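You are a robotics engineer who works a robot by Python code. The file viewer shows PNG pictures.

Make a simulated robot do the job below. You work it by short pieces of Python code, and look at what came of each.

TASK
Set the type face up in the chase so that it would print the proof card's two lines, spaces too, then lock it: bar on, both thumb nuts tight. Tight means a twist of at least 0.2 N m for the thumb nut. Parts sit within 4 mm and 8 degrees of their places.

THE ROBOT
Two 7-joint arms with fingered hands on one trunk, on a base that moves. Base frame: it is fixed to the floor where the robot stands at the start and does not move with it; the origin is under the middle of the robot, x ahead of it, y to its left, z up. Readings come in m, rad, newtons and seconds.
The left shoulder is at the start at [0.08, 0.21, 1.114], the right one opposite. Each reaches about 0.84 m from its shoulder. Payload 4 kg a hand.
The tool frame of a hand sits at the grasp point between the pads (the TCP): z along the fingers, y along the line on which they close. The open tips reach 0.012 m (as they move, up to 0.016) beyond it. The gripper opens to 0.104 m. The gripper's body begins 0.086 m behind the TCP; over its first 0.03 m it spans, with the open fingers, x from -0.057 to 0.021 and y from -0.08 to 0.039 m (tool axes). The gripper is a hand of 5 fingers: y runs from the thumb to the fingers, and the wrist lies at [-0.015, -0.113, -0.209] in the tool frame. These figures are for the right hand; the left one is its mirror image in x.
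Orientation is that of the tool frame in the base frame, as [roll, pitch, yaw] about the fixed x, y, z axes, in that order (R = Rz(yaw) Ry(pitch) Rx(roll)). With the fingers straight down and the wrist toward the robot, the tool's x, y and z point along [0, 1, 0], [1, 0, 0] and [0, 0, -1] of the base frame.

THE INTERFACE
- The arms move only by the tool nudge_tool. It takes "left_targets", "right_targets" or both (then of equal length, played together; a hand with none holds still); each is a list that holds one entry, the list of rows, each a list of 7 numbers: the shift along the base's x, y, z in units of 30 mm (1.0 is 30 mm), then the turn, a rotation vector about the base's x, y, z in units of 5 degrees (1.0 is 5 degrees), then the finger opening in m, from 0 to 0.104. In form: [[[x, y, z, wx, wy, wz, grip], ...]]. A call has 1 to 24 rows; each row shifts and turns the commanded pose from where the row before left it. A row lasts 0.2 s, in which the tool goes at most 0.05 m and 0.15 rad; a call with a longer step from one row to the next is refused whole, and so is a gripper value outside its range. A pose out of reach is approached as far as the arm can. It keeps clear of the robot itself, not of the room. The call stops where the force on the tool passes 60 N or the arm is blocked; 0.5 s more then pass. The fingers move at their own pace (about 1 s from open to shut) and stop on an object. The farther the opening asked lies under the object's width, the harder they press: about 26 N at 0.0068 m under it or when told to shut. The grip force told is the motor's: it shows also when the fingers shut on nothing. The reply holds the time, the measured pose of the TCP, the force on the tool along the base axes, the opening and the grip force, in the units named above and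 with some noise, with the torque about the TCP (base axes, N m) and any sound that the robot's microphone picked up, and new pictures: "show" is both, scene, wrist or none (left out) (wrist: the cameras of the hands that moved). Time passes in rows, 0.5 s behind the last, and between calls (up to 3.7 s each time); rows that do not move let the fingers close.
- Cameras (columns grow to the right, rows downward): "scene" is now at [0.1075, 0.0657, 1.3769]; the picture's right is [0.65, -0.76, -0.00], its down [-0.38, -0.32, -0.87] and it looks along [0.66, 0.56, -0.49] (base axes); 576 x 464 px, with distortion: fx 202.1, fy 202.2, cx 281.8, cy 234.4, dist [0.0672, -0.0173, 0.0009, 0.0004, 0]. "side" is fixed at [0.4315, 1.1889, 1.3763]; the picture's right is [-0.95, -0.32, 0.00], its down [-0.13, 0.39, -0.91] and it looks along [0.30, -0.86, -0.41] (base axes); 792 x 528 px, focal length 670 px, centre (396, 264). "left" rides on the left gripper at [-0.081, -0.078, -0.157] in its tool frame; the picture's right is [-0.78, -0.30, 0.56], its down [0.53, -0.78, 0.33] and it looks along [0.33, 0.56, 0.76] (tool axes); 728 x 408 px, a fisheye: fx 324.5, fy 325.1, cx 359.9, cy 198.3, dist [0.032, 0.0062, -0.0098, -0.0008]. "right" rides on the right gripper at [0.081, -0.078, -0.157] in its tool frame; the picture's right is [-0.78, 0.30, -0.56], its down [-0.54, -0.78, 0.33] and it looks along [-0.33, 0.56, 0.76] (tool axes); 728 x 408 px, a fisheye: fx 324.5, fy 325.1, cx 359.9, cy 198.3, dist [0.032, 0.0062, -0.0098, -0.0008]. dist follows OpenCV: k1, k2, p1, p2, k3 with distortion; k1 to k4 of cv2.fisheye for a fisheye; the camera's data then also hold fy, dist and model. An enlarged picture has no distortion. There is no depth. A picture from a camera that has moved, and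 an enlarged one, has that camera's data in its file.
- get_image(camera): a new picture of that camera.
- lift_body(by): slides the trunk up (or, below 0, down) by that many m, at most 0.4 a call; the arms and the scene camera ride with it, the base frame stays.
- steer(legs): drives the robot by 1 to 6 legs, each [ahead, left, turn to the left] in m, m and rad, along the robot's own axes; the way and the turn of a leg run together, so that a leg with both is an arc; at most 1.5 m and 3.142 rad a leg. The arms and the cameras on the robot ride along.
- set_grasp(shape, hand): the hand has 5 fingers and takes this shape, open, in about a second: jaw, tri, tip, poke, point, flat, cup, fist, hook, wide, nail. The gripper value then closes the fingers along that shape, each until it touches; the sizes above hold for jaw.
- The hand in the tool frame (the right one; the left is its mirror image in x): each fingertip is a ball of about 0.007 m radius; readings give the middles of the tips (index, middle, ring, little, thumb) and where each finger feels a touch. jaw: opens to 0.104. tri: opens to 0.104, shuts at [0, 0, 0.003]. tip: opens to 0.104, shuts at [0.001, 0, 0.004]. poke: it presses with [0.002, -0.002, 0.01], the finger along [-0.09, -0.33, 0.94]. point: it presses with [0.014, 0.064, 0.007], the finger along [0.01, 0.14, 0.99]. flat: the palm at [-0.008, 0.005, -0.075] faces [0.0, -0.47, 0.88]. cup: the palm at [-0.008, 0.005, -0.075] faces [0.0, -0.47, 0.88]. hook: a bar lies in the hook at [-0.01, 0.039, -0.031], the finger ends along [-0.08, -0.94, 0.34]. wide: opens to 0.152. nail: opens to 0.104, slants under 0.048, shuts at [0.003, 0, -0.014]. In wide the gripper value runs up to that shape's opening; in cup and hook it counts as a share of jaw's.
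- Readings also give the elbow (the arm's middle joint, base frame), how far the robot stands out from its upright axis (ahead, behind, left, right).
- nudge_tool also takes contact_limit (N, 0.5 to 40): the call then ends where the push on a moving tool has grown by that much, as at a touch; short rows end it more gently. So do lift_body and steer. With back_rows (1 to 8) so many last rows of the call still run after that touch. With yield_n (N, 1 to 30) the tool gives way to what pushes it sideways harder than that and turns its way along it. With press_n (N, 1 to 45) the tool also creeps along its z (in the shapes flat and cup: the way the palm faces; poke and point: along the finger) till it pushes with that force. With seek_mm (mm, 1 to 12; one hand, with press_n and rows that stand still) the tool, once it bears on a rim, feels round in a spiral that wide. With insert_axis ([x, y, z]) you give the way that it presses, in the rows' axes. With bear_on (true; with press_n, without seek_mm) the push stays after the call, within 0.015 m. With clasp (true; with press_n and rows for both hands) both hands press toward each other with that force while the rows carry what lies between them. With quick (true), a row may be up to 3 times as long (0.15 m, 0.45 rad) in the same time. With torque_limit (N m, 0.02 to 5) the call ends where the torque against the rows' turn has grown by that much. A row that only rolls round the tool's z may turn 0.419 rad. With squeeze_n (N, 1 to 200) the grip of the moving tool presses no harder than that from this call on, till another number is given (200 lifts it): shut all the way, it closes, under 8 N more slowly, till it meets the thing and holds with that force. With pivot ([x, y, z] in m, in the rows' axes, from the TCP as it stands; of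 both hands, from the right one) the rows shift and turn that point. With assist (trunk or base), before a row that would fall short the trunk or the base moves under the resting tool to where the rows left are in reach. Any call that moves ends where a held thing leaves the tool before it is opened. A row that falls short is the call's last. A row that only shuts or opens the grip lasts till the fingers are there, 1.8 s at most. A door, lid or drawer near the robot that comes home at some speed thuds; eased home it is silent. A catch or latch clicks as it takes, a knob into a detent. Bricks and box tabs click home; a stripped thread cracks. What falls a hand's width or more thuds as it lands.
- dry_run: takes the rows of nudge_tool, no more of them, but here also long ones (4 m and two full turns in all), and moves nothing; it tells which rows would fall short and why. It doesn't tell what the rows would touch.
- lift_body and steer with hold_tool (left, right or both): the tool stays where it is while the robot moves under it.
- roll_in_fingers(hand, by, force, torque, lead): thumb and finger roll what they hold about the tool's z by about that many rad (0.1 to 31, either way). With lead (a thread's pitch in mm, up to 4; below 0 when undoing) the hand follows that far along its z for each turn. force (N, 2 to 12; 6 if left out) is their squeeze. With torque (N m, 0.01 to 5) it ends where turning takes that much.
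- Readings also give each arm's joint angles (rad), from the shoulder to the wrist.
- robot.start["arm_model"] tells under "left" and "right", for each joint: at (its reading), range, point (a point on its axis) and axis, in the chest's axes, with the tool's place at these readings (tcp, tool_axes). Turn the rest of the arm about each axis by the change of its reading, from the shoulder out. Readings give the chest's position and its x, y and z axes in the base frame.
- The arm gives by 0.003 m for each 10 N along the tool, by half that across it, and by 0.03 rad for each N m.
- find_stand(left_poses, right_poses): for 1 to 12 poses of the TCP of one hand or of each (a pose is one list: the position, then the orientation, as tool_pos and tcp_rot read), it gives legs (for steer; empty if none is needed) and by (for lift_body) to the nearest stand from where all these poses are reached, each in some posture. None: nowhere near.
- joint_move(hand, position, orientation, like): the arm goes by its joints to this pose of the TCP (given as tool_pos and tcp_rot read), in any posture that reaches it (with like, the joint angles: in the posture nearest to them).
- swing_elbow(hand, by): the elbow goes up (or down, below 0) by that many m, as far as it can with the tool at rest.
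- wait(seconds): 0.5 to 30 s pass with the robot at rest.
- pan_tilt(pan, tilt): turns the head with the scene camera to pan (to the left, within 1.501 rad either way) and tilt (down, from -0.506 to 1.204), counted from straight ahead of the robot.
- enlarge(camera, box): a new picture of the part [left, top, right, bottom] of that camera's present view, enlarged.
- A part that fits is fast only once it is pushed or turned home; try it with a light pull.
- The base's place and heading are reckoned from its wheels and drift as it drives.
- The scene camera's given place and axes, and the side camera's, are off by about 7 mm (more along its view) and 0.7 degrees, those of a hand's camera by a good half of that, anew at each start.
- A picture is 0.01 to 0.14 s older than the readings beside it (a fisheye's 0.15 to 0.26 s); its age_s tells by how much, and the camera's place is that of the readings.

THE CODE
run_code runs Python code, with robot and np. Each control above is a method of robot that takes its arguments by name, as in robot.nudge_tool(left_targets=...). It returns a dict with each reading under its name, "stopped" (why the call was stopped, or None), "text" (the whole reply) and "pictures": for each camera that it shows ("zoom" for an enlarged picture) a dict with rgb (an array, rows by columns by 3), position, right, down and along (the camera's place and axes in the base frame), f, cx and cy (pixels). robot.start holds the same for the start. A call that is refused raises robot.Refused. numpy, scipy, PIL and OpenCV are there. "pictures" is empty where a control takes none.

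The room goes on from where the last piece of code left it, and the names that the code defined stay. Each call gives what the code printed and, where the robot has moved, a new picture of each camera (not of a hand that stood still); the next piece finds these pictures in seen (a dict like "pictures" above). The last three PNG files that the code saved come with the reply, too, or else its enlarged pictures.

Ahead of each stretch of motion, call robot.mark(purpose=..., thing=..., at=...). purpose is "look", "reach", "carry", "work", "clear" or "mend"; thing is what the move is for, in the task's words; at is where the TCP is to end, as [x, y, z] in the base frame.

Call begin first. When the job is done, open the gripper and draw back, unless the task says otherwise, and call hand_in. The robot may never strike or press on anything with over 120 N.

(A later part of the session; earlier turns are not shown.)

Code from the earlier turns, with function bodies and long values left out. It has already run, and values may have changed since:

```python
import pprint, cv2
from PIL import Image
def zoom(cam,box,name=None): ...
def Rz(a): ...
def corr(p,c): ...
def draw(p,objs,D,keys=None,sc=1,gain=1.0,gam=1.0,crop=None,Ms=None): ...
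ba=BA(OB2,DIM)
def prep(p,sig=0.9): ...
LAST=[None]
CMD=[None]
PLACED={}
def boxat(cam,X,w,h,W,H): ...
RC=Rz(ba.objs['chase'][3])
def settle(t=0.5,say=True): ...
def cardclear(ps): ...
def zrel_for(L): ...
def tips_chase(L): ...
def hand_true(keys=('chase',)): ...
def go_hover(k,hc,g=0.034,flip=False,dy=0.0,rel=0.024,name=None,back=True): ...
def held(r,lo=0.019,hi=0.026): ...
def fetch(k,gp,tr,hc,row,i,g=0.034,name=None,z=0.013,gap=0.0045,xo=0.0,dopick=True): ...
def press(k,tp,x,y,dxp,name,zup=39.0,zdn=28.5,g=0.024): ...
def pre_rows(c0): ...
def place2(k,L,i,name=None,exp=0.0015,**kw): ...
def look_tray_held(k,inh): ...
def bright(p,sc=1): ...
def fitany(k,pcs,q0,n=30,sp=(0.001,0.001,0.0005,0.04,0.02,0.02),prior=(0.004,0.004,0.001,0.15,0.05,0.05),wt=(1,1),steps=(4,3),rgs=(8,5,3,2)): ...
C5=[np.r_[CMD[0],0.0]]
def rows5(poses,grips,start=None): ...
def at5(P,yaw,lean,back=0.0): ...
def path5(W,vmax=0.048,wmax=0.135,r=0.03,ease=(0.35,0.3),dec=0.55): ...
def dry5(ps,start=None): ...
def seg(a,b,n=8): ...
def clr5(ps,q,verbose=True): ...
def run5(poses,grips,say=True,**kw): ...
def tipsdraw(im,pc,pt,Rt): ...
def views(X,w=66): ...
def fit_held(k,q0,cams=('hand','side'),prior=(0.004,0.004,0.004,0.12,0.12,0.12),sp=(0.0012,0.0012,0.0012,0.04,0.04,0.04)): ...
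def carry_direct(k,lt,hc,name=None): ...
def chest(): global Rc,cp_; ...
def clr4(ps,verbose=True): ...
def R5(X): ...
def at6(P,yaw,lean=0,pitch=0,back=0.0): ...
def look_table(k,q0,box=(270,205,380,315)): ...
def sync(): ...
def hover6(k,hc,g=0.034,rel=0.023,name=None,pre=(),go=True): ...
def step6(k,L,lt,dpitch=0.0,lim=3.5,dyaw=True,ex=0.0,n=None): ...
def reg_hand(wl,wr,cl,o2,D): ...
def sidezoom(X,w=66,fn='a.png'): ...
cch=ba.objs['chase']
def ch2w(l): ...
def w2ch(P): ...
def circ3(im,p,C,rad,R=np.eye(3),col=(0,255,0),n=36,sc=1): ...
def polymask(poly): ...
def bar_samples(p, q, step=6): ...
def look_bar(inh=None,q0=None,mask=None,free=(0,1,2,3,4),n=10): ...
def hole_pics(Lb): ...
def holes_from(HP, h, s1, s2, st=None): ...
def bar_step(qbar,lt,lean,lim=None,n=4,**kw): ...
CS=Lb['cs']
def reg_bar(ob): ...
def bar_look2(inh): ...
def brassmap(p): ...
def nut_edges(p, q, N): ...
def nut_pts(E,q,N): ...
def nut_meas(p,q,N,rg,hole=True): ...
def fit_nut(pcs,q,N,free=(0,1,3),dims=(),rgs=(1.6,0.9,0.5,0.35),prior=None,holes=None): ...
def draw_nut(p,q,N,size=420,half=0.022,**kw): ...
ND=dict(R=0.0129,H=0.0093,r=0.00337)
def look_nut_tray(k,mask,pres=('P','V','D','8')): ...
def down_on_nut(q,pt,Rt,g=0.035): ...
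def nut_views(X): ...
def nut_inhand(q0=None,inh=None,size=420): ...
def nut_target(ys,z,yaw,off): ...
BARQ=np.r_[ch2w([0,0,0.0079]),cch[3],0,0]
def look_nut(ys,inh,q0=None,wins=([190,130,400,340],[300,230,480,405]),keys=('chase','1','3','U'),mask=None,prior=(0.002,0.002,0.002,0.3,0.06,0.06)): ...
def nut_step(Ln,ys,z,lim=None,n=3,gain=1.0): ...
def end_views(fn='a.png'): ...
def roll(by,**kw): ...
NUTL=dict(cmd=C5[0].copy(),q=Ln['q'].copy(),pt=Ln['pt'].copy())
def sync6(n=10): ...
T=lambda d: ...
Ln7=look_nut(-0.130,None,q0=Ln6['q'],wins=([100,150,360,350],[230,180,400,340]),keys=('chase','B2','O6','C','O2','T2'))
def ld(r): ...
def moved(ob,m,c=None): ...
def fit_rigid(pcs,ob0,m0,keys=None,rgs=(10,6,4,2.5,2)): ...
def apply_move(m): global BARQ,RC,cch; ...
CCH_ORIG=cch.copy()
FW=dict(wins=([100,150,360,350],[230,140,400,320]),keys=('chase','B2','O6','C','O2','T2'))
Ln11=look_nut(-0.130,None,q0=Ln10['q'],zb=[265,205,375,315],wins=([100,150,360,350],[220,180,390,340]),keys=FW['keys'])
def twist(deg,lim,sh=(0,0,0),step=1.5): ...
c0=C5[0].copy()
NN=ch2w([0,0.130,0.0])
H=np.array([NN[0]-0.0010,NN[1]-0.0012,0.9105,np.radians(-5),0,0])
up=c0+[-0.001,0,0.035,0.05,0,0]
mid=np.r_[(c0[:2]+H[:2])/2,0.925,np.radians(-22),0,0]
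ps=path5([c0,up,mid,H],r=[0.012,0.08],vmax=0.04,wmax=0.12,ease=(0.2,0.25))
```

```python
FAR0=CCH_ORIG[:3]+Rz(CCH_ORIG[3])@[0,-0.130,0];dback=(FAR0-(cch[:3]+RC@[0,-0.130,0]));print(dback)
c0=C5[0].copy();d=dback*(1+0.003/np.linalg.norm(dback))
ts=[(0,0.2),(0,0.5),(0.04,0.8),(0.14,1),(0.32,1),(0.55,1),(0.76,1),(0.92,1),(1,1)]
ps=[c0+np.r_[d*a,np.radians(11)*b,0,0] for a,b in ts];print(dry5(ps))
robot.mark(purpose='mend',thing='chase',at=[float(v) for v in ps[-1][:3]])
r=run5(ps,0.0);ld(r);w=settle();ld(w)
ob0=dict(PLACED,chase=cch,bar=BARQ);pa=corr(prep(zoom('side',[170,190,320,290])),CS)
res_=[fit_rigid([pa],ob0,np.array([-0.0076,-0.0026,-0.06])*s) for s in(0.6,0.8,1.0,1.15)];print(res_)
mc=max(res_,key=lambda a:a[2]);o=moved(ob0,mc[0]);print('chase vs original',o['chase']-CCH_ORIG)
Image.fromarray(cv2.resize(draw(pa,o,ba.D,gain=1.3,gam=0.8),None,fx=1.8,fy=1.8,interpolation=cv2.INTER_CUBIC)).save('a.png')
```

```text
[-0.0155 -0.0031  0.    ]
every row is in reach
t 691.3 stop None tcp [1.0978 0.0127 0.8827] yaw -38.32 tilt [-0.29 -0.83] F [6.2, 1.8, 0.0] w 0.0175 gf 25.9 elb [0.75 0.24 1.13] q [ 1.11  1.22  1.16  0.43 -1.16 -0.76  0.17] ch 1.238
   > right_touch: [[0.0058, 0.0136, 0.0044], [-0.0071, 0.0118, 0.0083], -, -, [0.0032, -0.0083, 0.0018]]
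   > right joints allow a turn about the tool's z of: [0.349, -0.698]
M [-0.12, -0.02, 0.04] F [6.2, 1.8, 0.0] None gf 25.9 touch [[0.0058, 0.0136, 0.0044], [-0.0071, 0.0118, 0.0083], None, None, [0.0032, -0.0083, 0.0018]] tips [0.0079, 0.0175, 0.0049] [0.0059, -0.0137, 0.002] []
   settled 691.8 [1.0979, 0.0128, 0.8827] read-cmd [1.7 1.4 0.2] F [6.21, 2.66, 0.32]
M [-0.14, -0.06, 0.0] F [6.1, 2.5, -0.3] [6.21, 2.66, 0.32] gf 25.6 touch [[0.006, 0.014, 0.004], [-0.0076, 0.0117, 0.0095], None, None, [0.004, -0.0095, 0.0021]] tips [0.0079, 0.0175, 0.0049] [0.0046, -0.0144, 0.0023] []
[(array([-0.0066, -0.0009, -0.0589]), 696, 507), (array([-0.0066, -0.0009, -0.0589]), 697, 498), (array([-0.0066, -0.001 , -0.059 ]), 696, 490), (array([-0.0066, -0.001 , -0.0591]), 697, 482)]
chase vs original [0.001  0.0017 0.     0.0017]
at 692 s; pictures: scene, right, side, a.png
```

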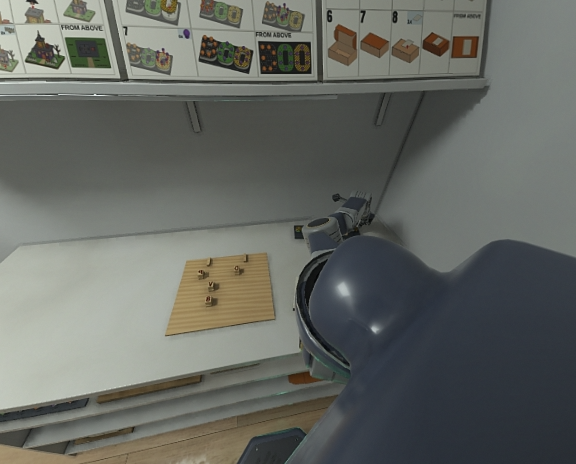

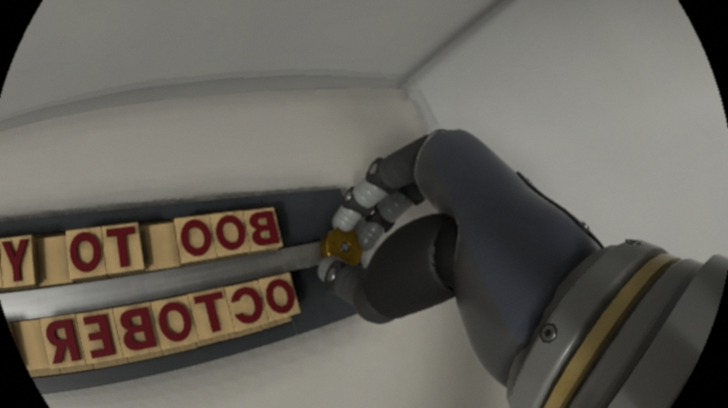

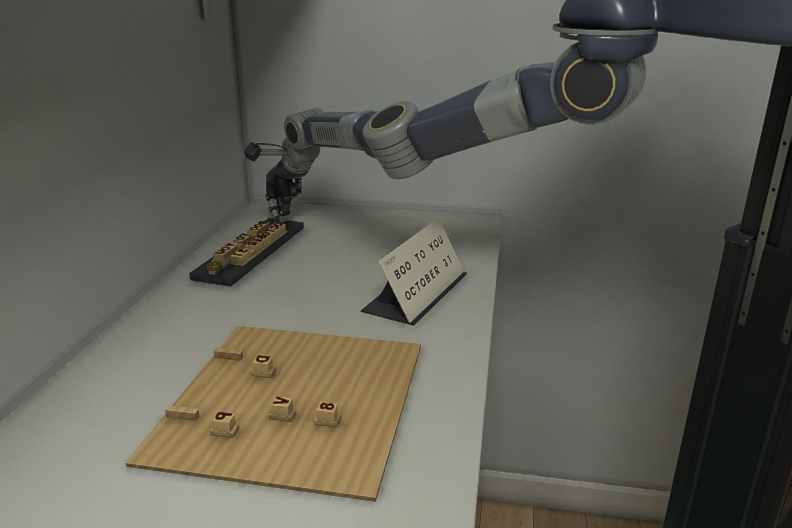

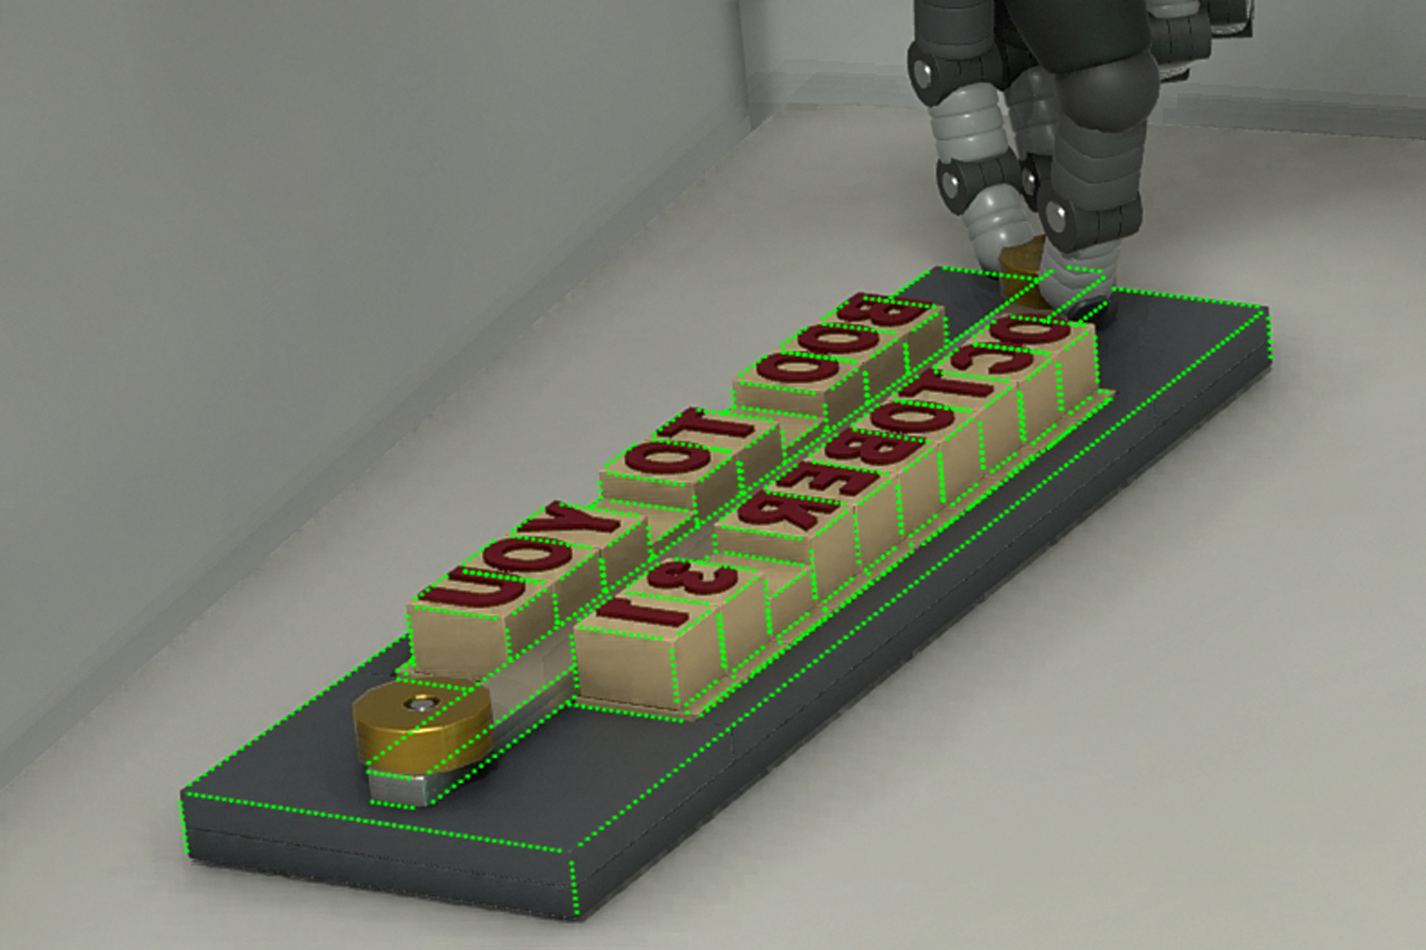

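```python
apply_move(mc[0]);print(cch)
c0=C5[0].copy();NN=ch2w([0,0.130,0.0]);NF=ch2w([0,-0.130,0])
c1=c0.copy();c1[:2]=NF[:2]+[-0.0012,-0.0004];print(c1-c0)
H=np.array([NN[0]-0.0010,NN[1]-0.0012,0.9105,np.radians(-2),0,0])
up=c1+[0,0,0.035,0.05,0,0]
mid=np.r_[(c1[:2]+H[:2])/2,0.925,np.radians(-18),0,0]
ps=path5([c1,up,mid,H],r=[0.012,0.08],vmax=0.04,wmax=0.12,ease=(0.2,0.25))
ps=np.vstack([(c0+c1)/2,c1,c1+[0,0,0.0005,0,0,0],ps]);gr=[0.0,0.032,0.032]+[0.034]*3+[0.06]*(len(ps)-6)
print(len(ps),dry5(ps));chest();clr5(ps,LAST[0]['right_joint angles'])
robot.mark(purpose='clear',thing='thumb nut',at=[float(v) for v in ps[5][:3]])
r=run5(ps[:3],gr[:3]);ld(r)
if not r['stopped'] and r['right_gripper_width']>0.028:
    robot.mark(purpose='reach',thing='thumb nut',at=[float(v) for v in H[:3]])
    r=run5(ps[3:],gr[3:])
    r=robot.set_grasp(shape='tip',hand='right');LAST[0]=r;settle()
```

```text
[1.0968 0.1421 0.8524 0.0318]
[0.0036 0.0004 0.     0.     0.     0.    ]
14 every row is in reach
card 0.128 cam 0.164 knuckles 0.048 arm 0.089 elbow end [0.71 0.4  1.12] q [ 0.51  1.18  1.3   0.93 -0.81 -0.96 -0.49] cam at [1.017 0.355 1.068]
t 693.6 stop None tcp [1.0996 0.0117 0.8839] yaw -38.44 tilt [-0.27 -0.71] F [0.2, -0.5, 0.3] w 0.0347 gf 0.1 elb [0.75 0.24 1.13] q [ 1.13  1.23  1.14  0.39 -1.18 -0.76  0.21] ch 1.238
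   > right joints allow a turn about the tool's z of: [0.349, -0.698]
M [0.0, 0.0, 0.04] F [0.2, -0.5, 0.3] None gf 0.1 touch None tips [0.0087, 0.0229, 0.0042] [0.0006, -0.0238, 0.0033] []
t 697.1 stop None tcp [1.0895 0.2717 0.9095] yaw -2.11 tilt [ 0.33 -0.28] F [-0.3, 0.2, 0.9] w 0.0584 gf 0.0 elb [0.71 0.4  1.11] q [ 0.52  1.18  1.27  0.93 -0.79 -0.98 -0.48] ch 1.2298
   > right joints allow a turn about the tool's z of: [1.222, -1.047]
   settled 698.5 [1.0925, 0.2713, 0.9102] read-cmd [ 0.8  0.4 -0.3] F [0.05, 0.25, 0.31]
at 699 s; pictures: scene, right, side
```

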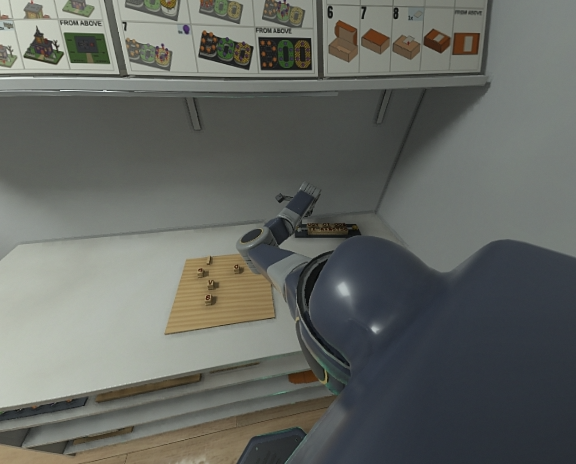

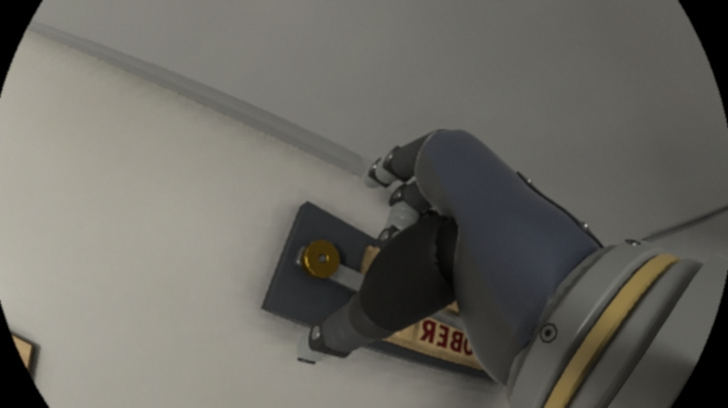

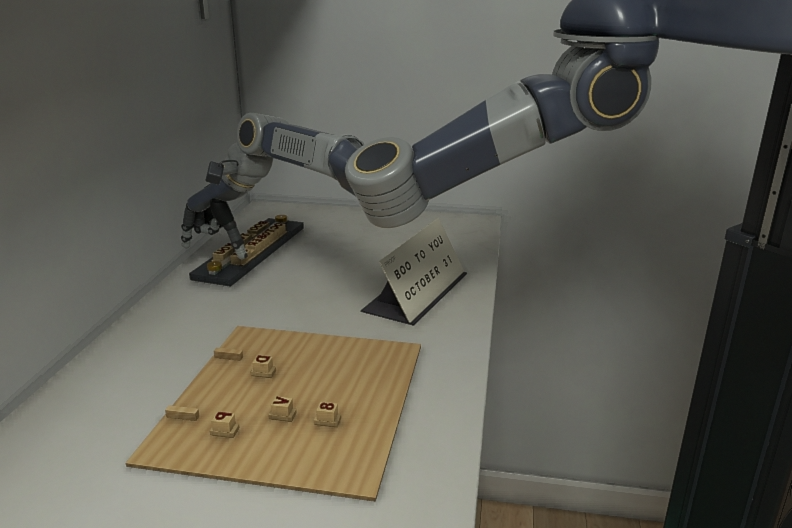

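```python
ob0=dict(PLACED,chase=cch,bar=BARQ);pa=corr(prep(zoom('side',[170,190,320,290])),CS)
print(fit_rigid([pa],ob0,[0,0,0],rgs=(4,2.5,2)))
NW=dict(wins=([240,170,400,350],[330,260,480,405]),keys=('chase','1','3','U','R','E'))
q0=np.r_[ch2w([0,0.130,0.0142]),NUTL['q'][3],0,0]
LnN=look_nut(0.130,None,q0=q0,zb=[265,205,375,315],**NW)
# far nut: side views before the three-finger twist and now
sdn=corr(zoom('side',boxat('side',ch2w([0,-0.13,0.0137]),66,44,792,528)),CS)
def side_nut(sd,q):
    best=None
    for ph in(0,0.17,-0.17):
        qq=q.copy();qq[3]+=ph;qq[4:]=0;a=fit_nut([sd],qq,ND,free=(0,2,3),rgs=(2,1.2,0.7,0.4),holes=[False])
        if best is None or a[2][0][1]>best[2][0][1]: best=a
    return best
qf=np.r_[ch2w([-0.0003,-0.1296,0.0137]),np.radians(26.7)+cch[3],0,0]
a=side_nut(sdn,qf);print('far now',np.round(w2ch(a[0][:3])*1000,2),np.degrees(a[0][3]-cch[3])%30,a[2])
Image.fromarray(np.hstack([draw_nut(Ln7['sd'],Ln7['q'],dict(ND,R=0.0001,r=0.0001),size=600),draw_nut(sdn,a[0],dict(ND,R=0.0001,r=0.0001),size=600)])).save('a.png')
```

```text
(array([-0.    ,  0.    ,  0.0004]), 613, 412)
{'n': 420, 'inl': 0.77, 'med': 0.24} tcp [  0.13 129.24  52.57] reading [ -0.21 129.25  50.64] next [  0.13 129.24  52.55]
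nut [-0.13  0.32 14.12] tilt [ 0.8 -1.8] phase 7.2 [(68, 46), (58, 43)] in hand [ 0.8 -0.6 38.5]
far now [  -0.39 -129.6    13.57] 29.08105810952702 [(58, 31)]
at 707 s; pictures: look.png, a.png
```

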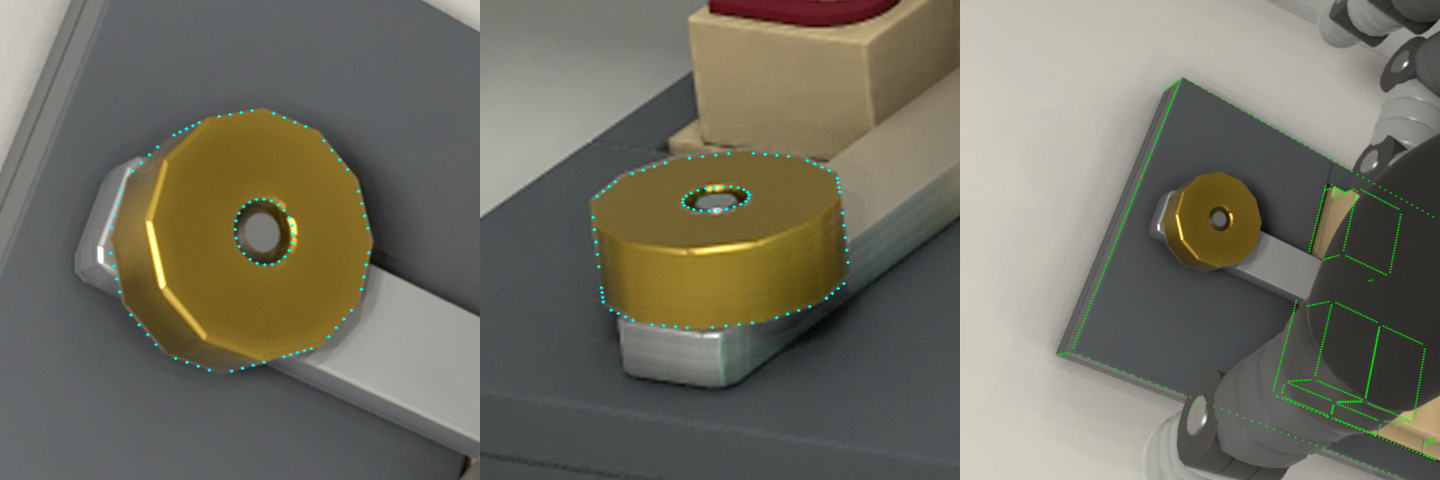

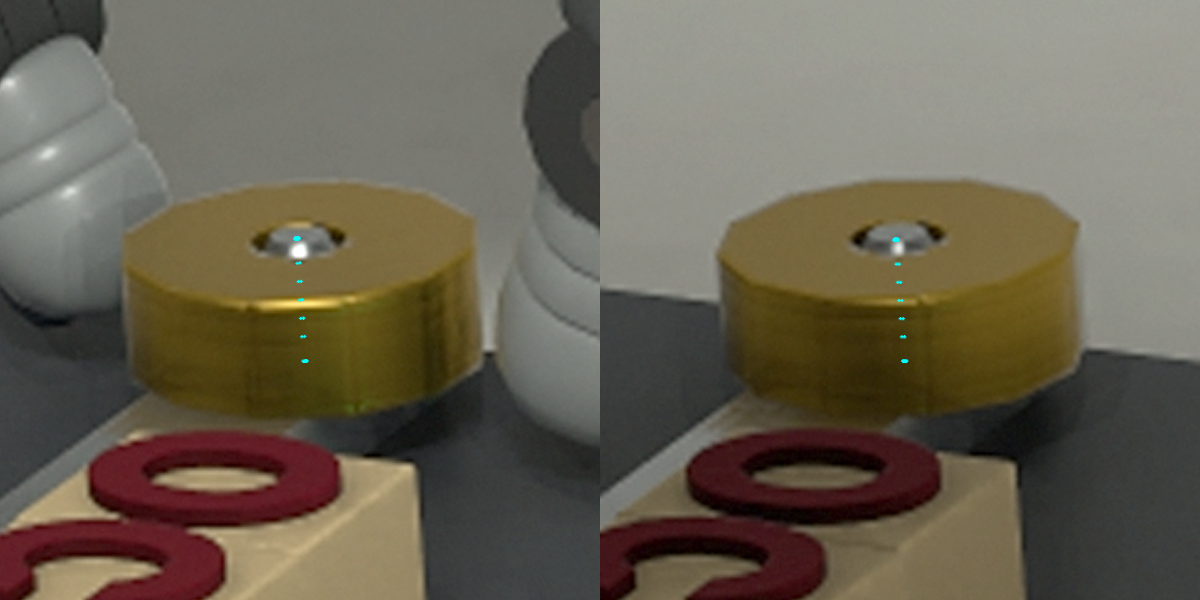

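```python
c0=C5[0].copy();X=c0.copy();X[2]=0.8812;X[0]-=0.0004
ps=[c0+(X-c0)*t for t in(0.08,0.25,0.5,0.75,0.92,1)]
robot.mark(purpose='reach',thing='thumb nut',at=[float(v) for v in X[:3]])
r=run5(ps,[0.033]*6);settle()
LnA=look_nut(0.130,None,q0=LnN['q'],**NW)
```

```text
t 708.8 stop None tcp [1.0922 0.2695 0.8809] yaw -2.11 tilt [ 0.33 -0.28] F [-0.1, -0.6, -1.0] w 0.0313 gf 0.1 elb [0.71 0.39 1.1 ] q [ 0.54  1.14  1.27  0.88 -0.76 -0.92 -0.48] ch 1.2298
   > right joints allow a turn about the tool's z of: [1.222, -1.047]
   settled 709.3 [1.0922, 0.2695, 0.8806] read-cmd [ 0.9 -1.4 -0.6] F [0.07, 0.01, 0.05]
{'n': 508, 'inl': 0.73, 'med': 0.37} tcp [  0.4  129.29  23.31] reading [ -0.57 127.46  21.04] next [  0.41 129.29  23.32]
nut [-0.33  1.17 14.51] tilt [ 1.1 -1.3] phase 6.8 [(60, 41), (28, 24)] in hand [ 1.8 -0.9  8.8]
at 709 s; pictures: scene, right, side, look.png
```

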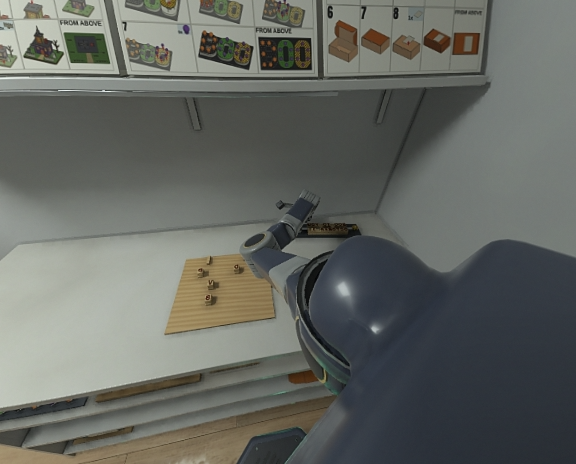

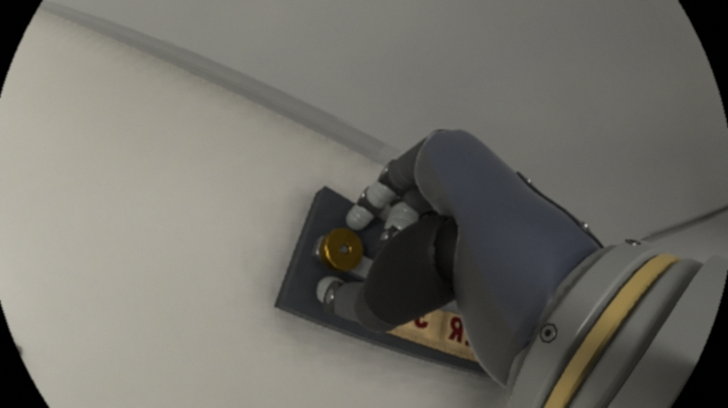

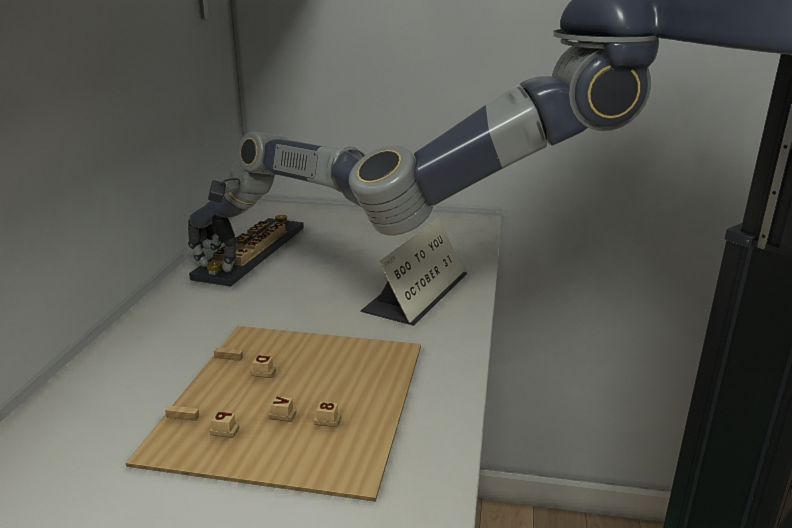

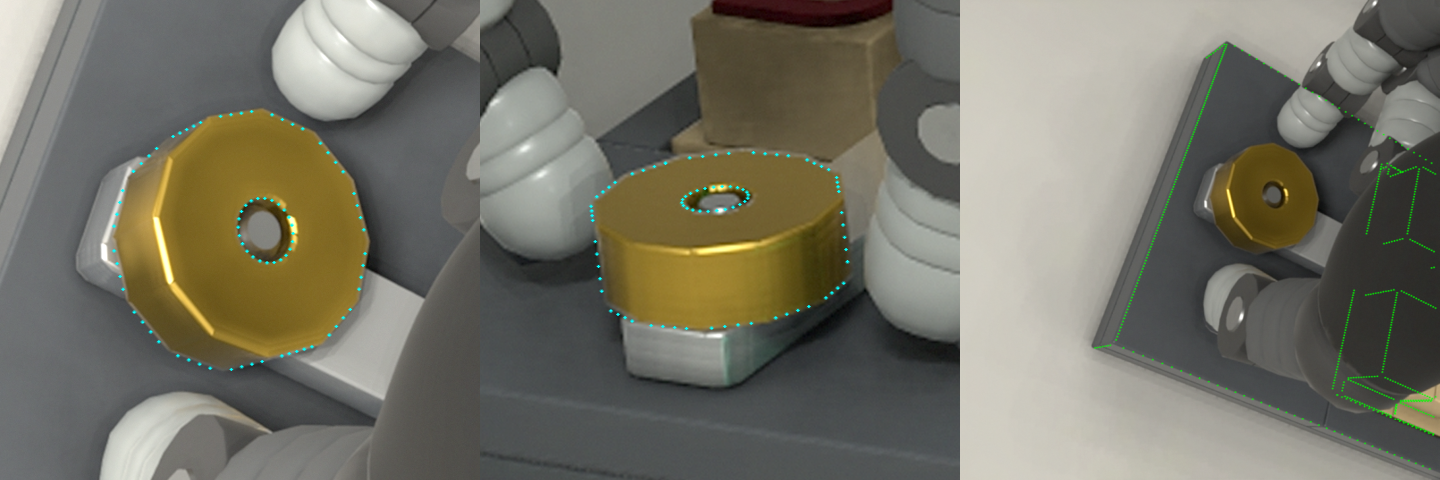

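```python
robot.mark(purpose='work',thing='thumb nut',at=[float(v) for v in (C5[0][:3]-[0,0,0.0005])])
r=roll(5.0,force=6,torque=0.07,lead=1.1)
settle()
LnB=look_nut(0.130,None,q0=LnN['q']-np.array([0,0,0.0004,0,0,0]),**NW)
X,e=sync6();print(X,np.degrees(X[3:]),e,C5[0])
```

```text
t 716.9 stopped the twist at the wrist rose to the torque asked for tcp [1.0922, 0.2694, 0.8807] [3.137, -0.006, 1.534] F [0.0, -0.4, -0.2] M [0.02, 0.01, 0.03] w 0.0327 | fingers rolled: 1.292 ; strokes: 2 ; stopped: the twist at the wrist rose to the torque asked for
   settled 717.4 [1.0923, 0.2696, 0.8808] read-cmd [ 1.  -1.3 -0.4] F [0.17, -0.05, -0.03]
{'n': 509, 'inl': 0.7, 'med': 0.5} tcp [  0.29 129.47  24.21] reading [ -0.47 127.56  21.24] next [  0.26 129.5   24.3 ]
nut [ 0.14  0.88 14.09] tilt [ 0.7 -1.6] phase 25.5 [(62, 41), (23, 16)] in hand [ 1.4 -0.3 10.1]
[ 1.0911  0.2711  0.8812 -0.0444  0.0151 -0.0066] [-2.5458  0.8654 -0.3782] 0.0004783629723690286 [ 1.0913  0.2709  0.8812 -0.0349  0.      0.    ]
at 717 s; pictures: scene, side, look.png
```

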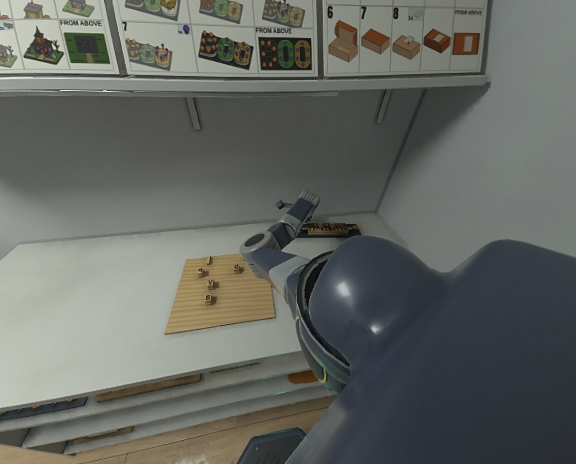

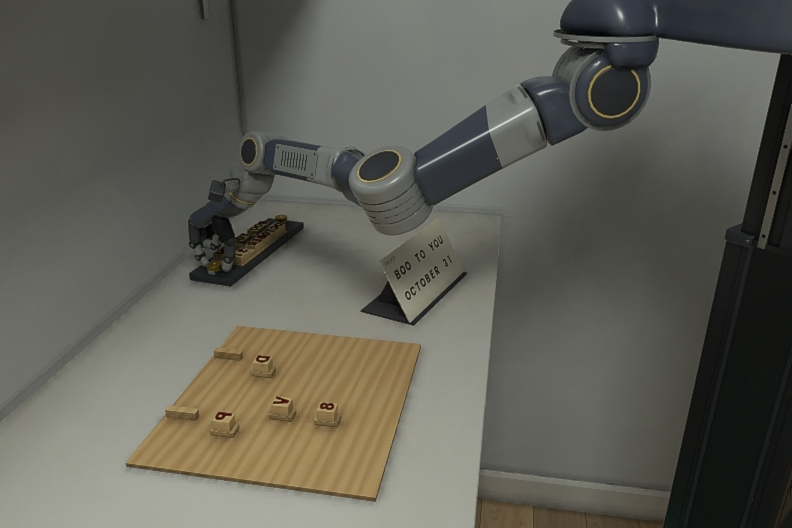

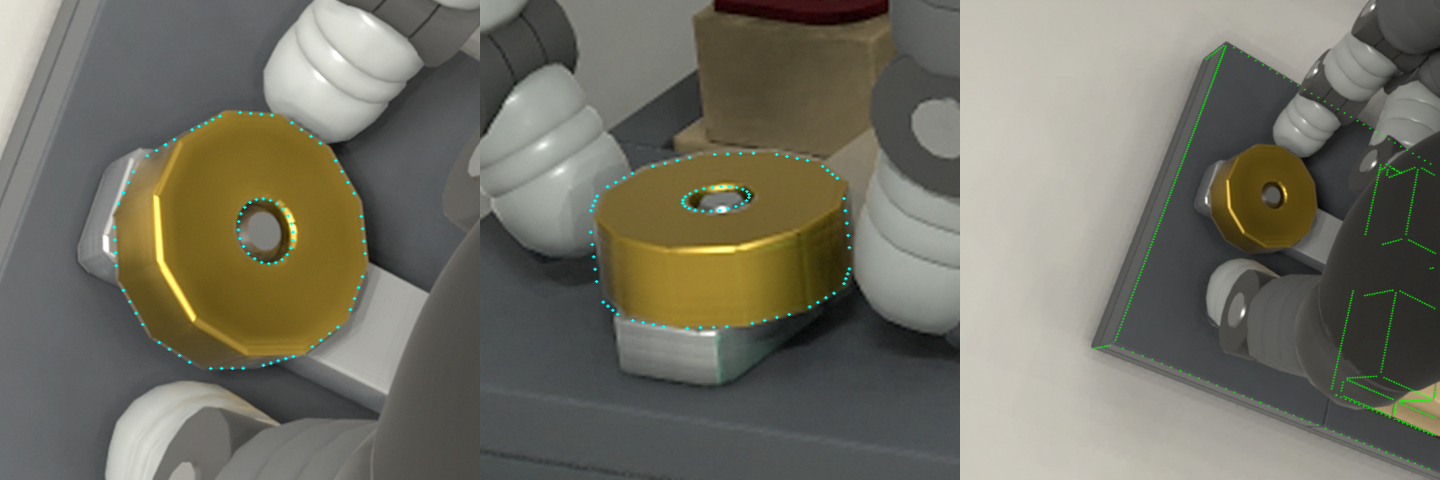

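```python
c0=C5[0].copy();U=c0.copy();U[2]+=0.024;U[3]=np.radians(24);U[1]+=0.0005
ps=[c0+(U-c0)*np.array([t,t,t,a,0,0]) for t,a in((0.15,0.08),(0.42,0.28),(0.72,0.55),(0.92,0.8),(1,0.95),(1,1))]
G=U.copy();G[2]=0.8818;E=G.copy();E[3]=np.radians(-18)
print(dry5(ps+[G,E]));chest();clr5(np.array(ps+[G,(G+E)/2,E]),LAST[0]['right_joint angles'])
robot.mark(purpose='reach',thing='thumb nut',at=[float(v) for v in G[:3]])
r=run5(ps,[0.04,0.05,0.06,0.07,0.08,0.08])
r=robot.set_grasp(shape='tri',hand='right');LAST[0]=r;print(r['right_wrist_force'])
c0=C5[0].copy();ps=[c0+(G-c0)*t for t in(0.05,0.2,0.45,0.72,0.92,1)]
r=run5(ps,[0.037]*6);settle()
LnC=look_nut(0.130,None,q0=LnB['q'],**NW)
```

```text
every row is in reach
card 0.109 cam 0.164 knuckles 0.048 arm 0.089 elbow end [0.7  0.41 1.1 ] q [ 0.47  1.13  1.25  0.88 -1.02 -0.87 -0.03] cam at [1.042 0.372 1.039]
t 719.0 stop None tcp [1.0922 0.2706 0.9061] yaw 24.13 tilt [ 0.11 -0.11] F [0.7, 0.3, -0.6] w 0.082 gf 0.1 elb [0.73 0.36 1.12] q [ 0.68  1.21  1.26  0.78 -0.56 -1.14 -1.02] ch 1.2319
   > right joints allow a turn about the tool's z of: [1.745, -0.524]
[-0.1, 0.0, 1.1]
t 721.6 stop None tcp [1.0919 0.2718 0.8807] yaw 24.02 tilt [ 0.22 -0.07] F [-0.6, 0.4, 0.3] w 0.0367 gf 0.0 elb [0.73 0.35 1.11] q [ 0.7   1.18  1.29  0.74 -0.56 -1.08 -1.04] ch 1.2314
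   > right joints allow a turn about the tool's z of: [1.571, -0.524]
   settled 722.1 [1.0919, 0.2717, 0.881] read-cmd [ 0.6  0.3 -0.8] F [-0.25, -0.13, 0.23]
{'n': 846, 'inl': 0.76, 'med': 0.5} tcp [ -0.42 129.19  22.89] reading [ -0.8  129.67  21.44] next [ -0.38 129.18  22.88]
nut [ 0.21 -0.42 13.57] tilt [ 0.2 -1.4] phase 25.7 [(56, 35), (35, 32)] in hand [0.1 0.7 9.3]
at 722 s; pictures: scene, right, side, look.png
```

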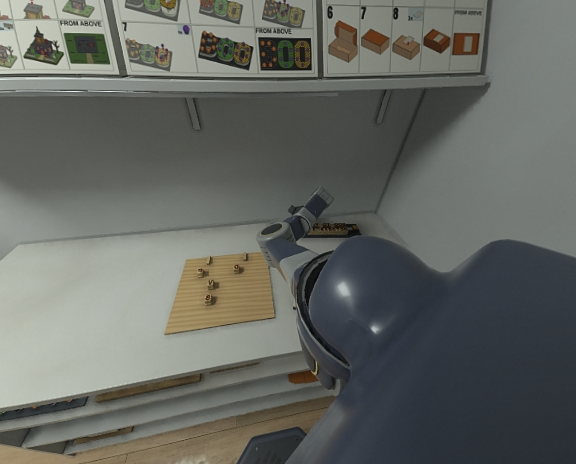

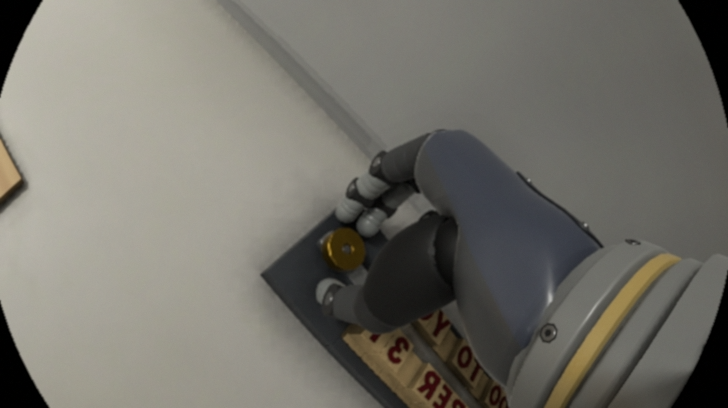

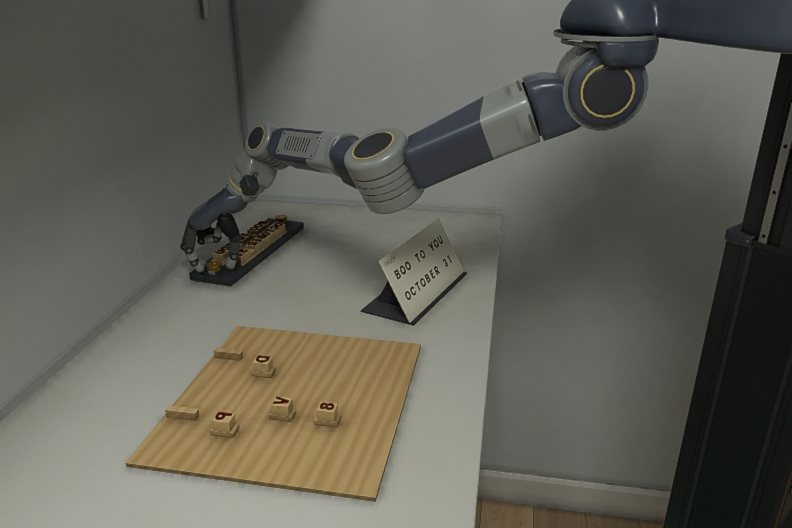

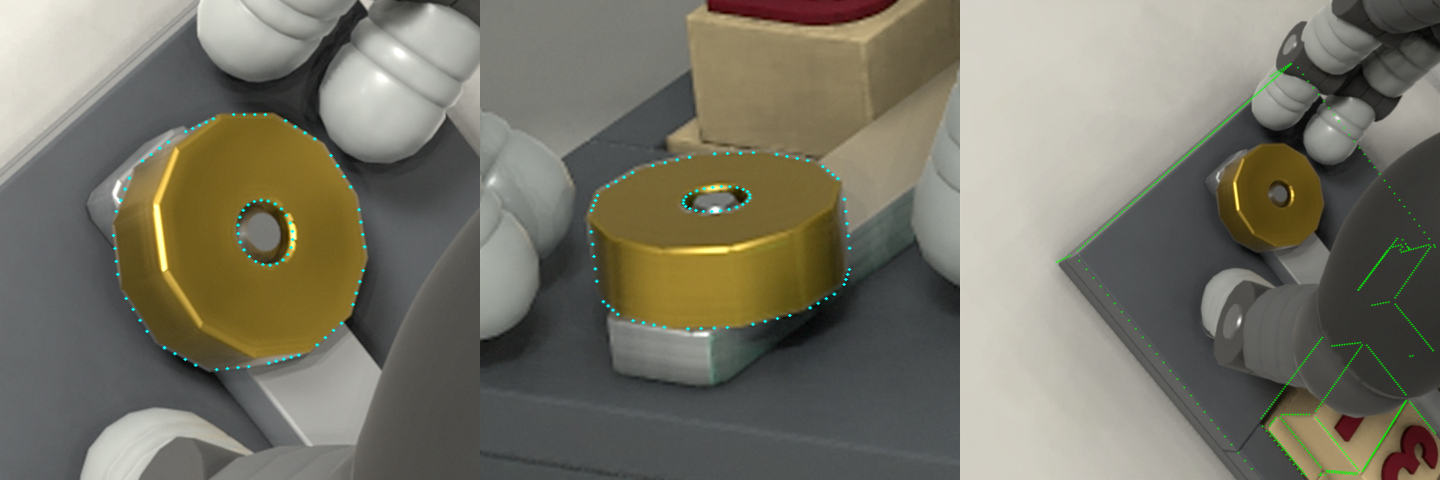

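```python
X=C5[0].copy();X[:3]+=R5(X)@np.array([0,0.0007,-0.0013])
robot.mark(purpose='work',thing='thumb nut',at=[float(v) for v in X[:3]])
r=run5([X,X],[0.028,0.0],squeeze_n=26);ld(r);print(r['right_fingertips'][:2])
w=settle();ld(w)
LnD=look_nut(0.130,None,q0=LnC['q'],**NW)
```

```text
t 723.3 stop None tcp [1.0924 0.272  0.8813] yaw 24.02 tilt [ 0.11 -0.11] F [1.2, 0.8, 0.2] w 0.0207 gf 26.1 elb [0.73 0.36 1.11] q [ 0.7   1.19  1.29  0.74 -0.56 -1.09 -1.03] ch 1.2314
   > right_touch: [[0.0075, 0.0107, 0.0043], [-0.0065, 0.0104, 0.0021], -, -, [-0.0001, -0.0133, 0.0016]]
   > right joints allow a turn about the tool's z of: [1.571, -0.524]
M [0.01, -0.04, 0.01] F [1.2, 0.8, 0.2] None gf 26.1 touch [[0.0075, 0.0107, 0.0043], [-0.0065, 0.0104, 0.0021], None, None, [-0.0001, -0.0133, 0.0016]] tips [0.0096, 0.0152, 0.004] [0.0006, -0.0176, 0.0023] []
[[0.0096, 0.0152, 0.004], [-0.0088, 0.0148, 0.0028]]
   settled 723.8 [1.0923, 0.2723, 0.8816] read-cmd [ 0.4  0.7 -1.5] F [-0.02, 1.74, -0.31]
M [0.01, -0.02, 0.07] F [0.9, 2.4, -0.1] [-0.02, 1.74, -0.31] gf 26.0 touch [[0.0065, 0.01, 0.0032], [-0.0099, 0.0102, 0.0029], None, None, [-0.0002, -0.0115, 0.0014]] tips [0.0082, 0.0142, 0.0041] [0.0016, -0.0176, 0.0018] []
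{'n': 845, 'inl': 0.73, 'med': 0.51} tcp [ -0.74 131.26  25.25] reading [ -0.38 130.26  22.04] next [ -0.74 131.26  25.24]
nut [ 0.57 -0.07 13.65] tilt [ 0.8 -1.2] phase 21.4 [(50, 38), (29, 21)] in hand [-1.8  0.6 11.6]
at 724 s; pictures: scene, right, side, look.png
```

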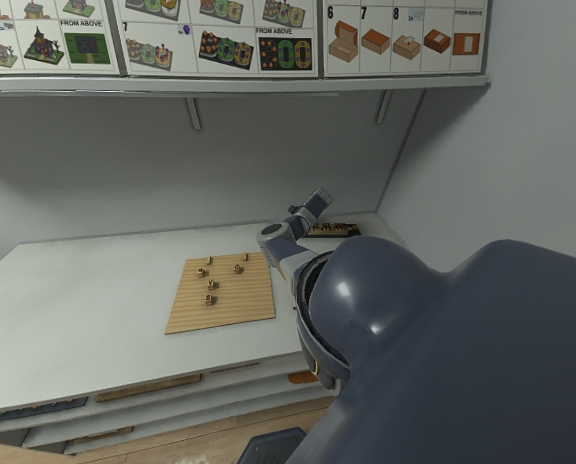

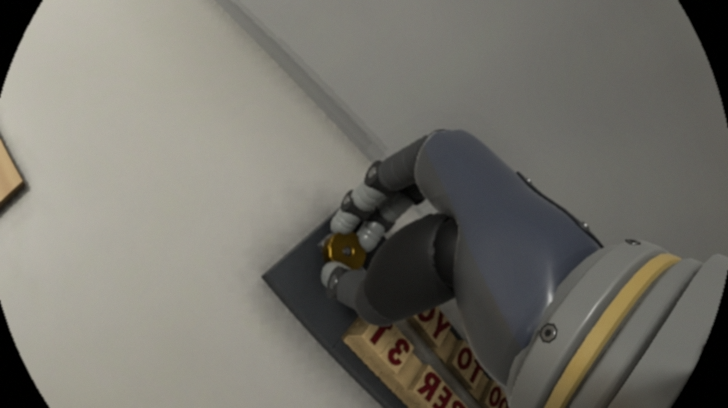

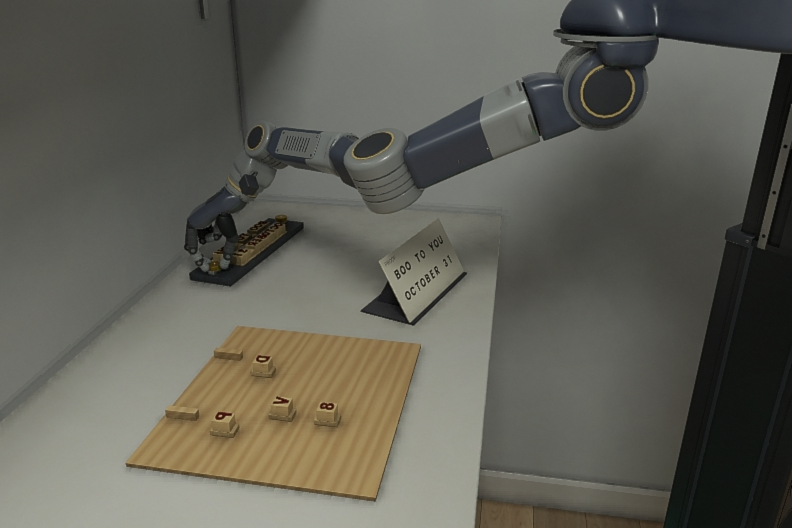

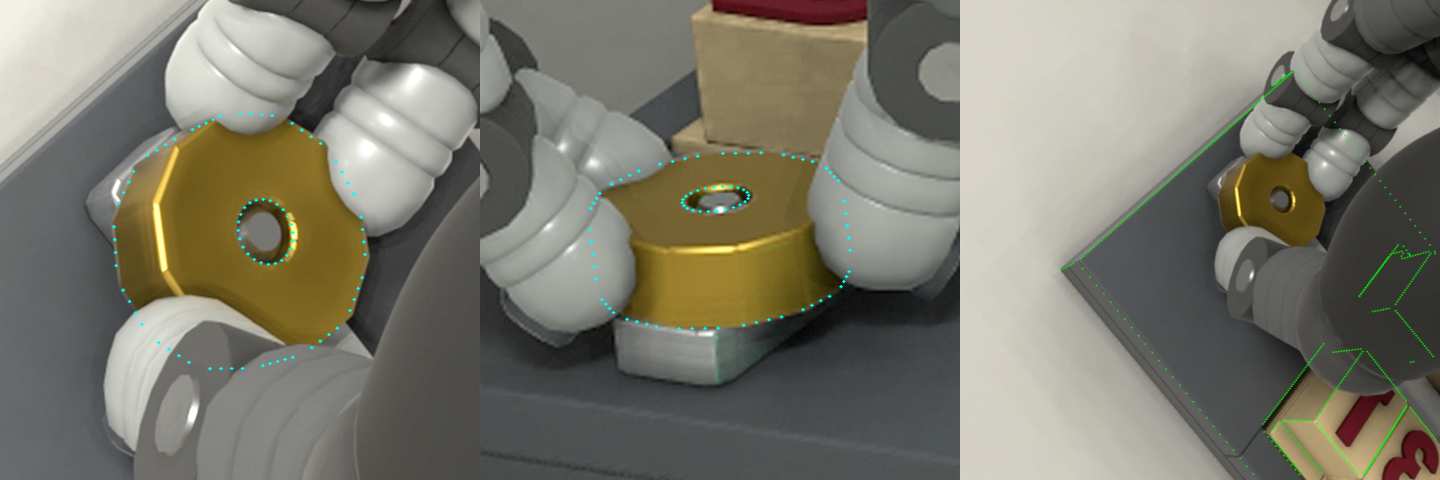

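```python
w=twist(27,0.27,sh=(0,0,-0.0010))
LnE=look_nut(0.130,None,q0=LnC['q'],**NW)
```

```text
every row is in reach
t 727.7 stop None tcp [1.0927 0.2721 0.8816] yaw -2.57 tilt [ 0.28 -0.22] F [-1.7, 2.4, -0.1] w 0.0142 gf 25.9 elb [0.7  0.39 1.1 ] q [ 0.53  1.14  1.27  0.88 -0.78 -0.91 -0.46] ch 1.2302
   > right_touch: [[0.0073, 0.0098, 0.0039], [-0.0071, 0.01, 0.0032], -, -, [-0.0021, -0.0127, 0.0017]]
   > right joints allow a turn about the tool's z of: [1.222, -1.047]
M [0.03, 0.0, 0.1] F [-1.7, 2.4, -0.1] None gf 25.9 touch [[0.0073, 0.0098, 0.0039], [-0.0071, 0.01, 0.0032], None, None, [-0.0021, -0.0127, 0.0017]] tips [0.0103, 0.0132, 0.0042] [-0.0019, -0.0161, 0.0012] []
[]
   settled 728.2 [1.0928, 0.2718, 0.8816] read-cmd [ 0.9  0.2 -0.5] F [-0.85, 2.63, 0.19]
M [0.01, 0.02, 0.1] F [-1.4, 2.4, -0.3] [-0.85, 2.63, 0.19] gf 25.4 touch [[0.0071, 0.0103, 0.0039], [-0.0075, 0.01, 0.0031], None, None, [-0.0009, -0.0116, 0.002]] tips [0.0103, 0.0132, 0.0042] [-0.0007, -0.0166, 0.0022] []
[-0.0104, 0.0135, 0.0033]
{'n': 518, 'inl': 0.72, 'med': 0.62} tcp [  2.18 127.86  21.8 ] reading [  0.1  129.74  22.04] next [  0.47 132.06  25.38]
nut [ 0.8  -2.16 12.55] tilt [ 1.4 -1.9] phase 18.4 [(52, 35), (25, 17)] in hand [-0.2 -1.4  9.2]
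at 728 s; pictures: scene, right, side, look.png
```

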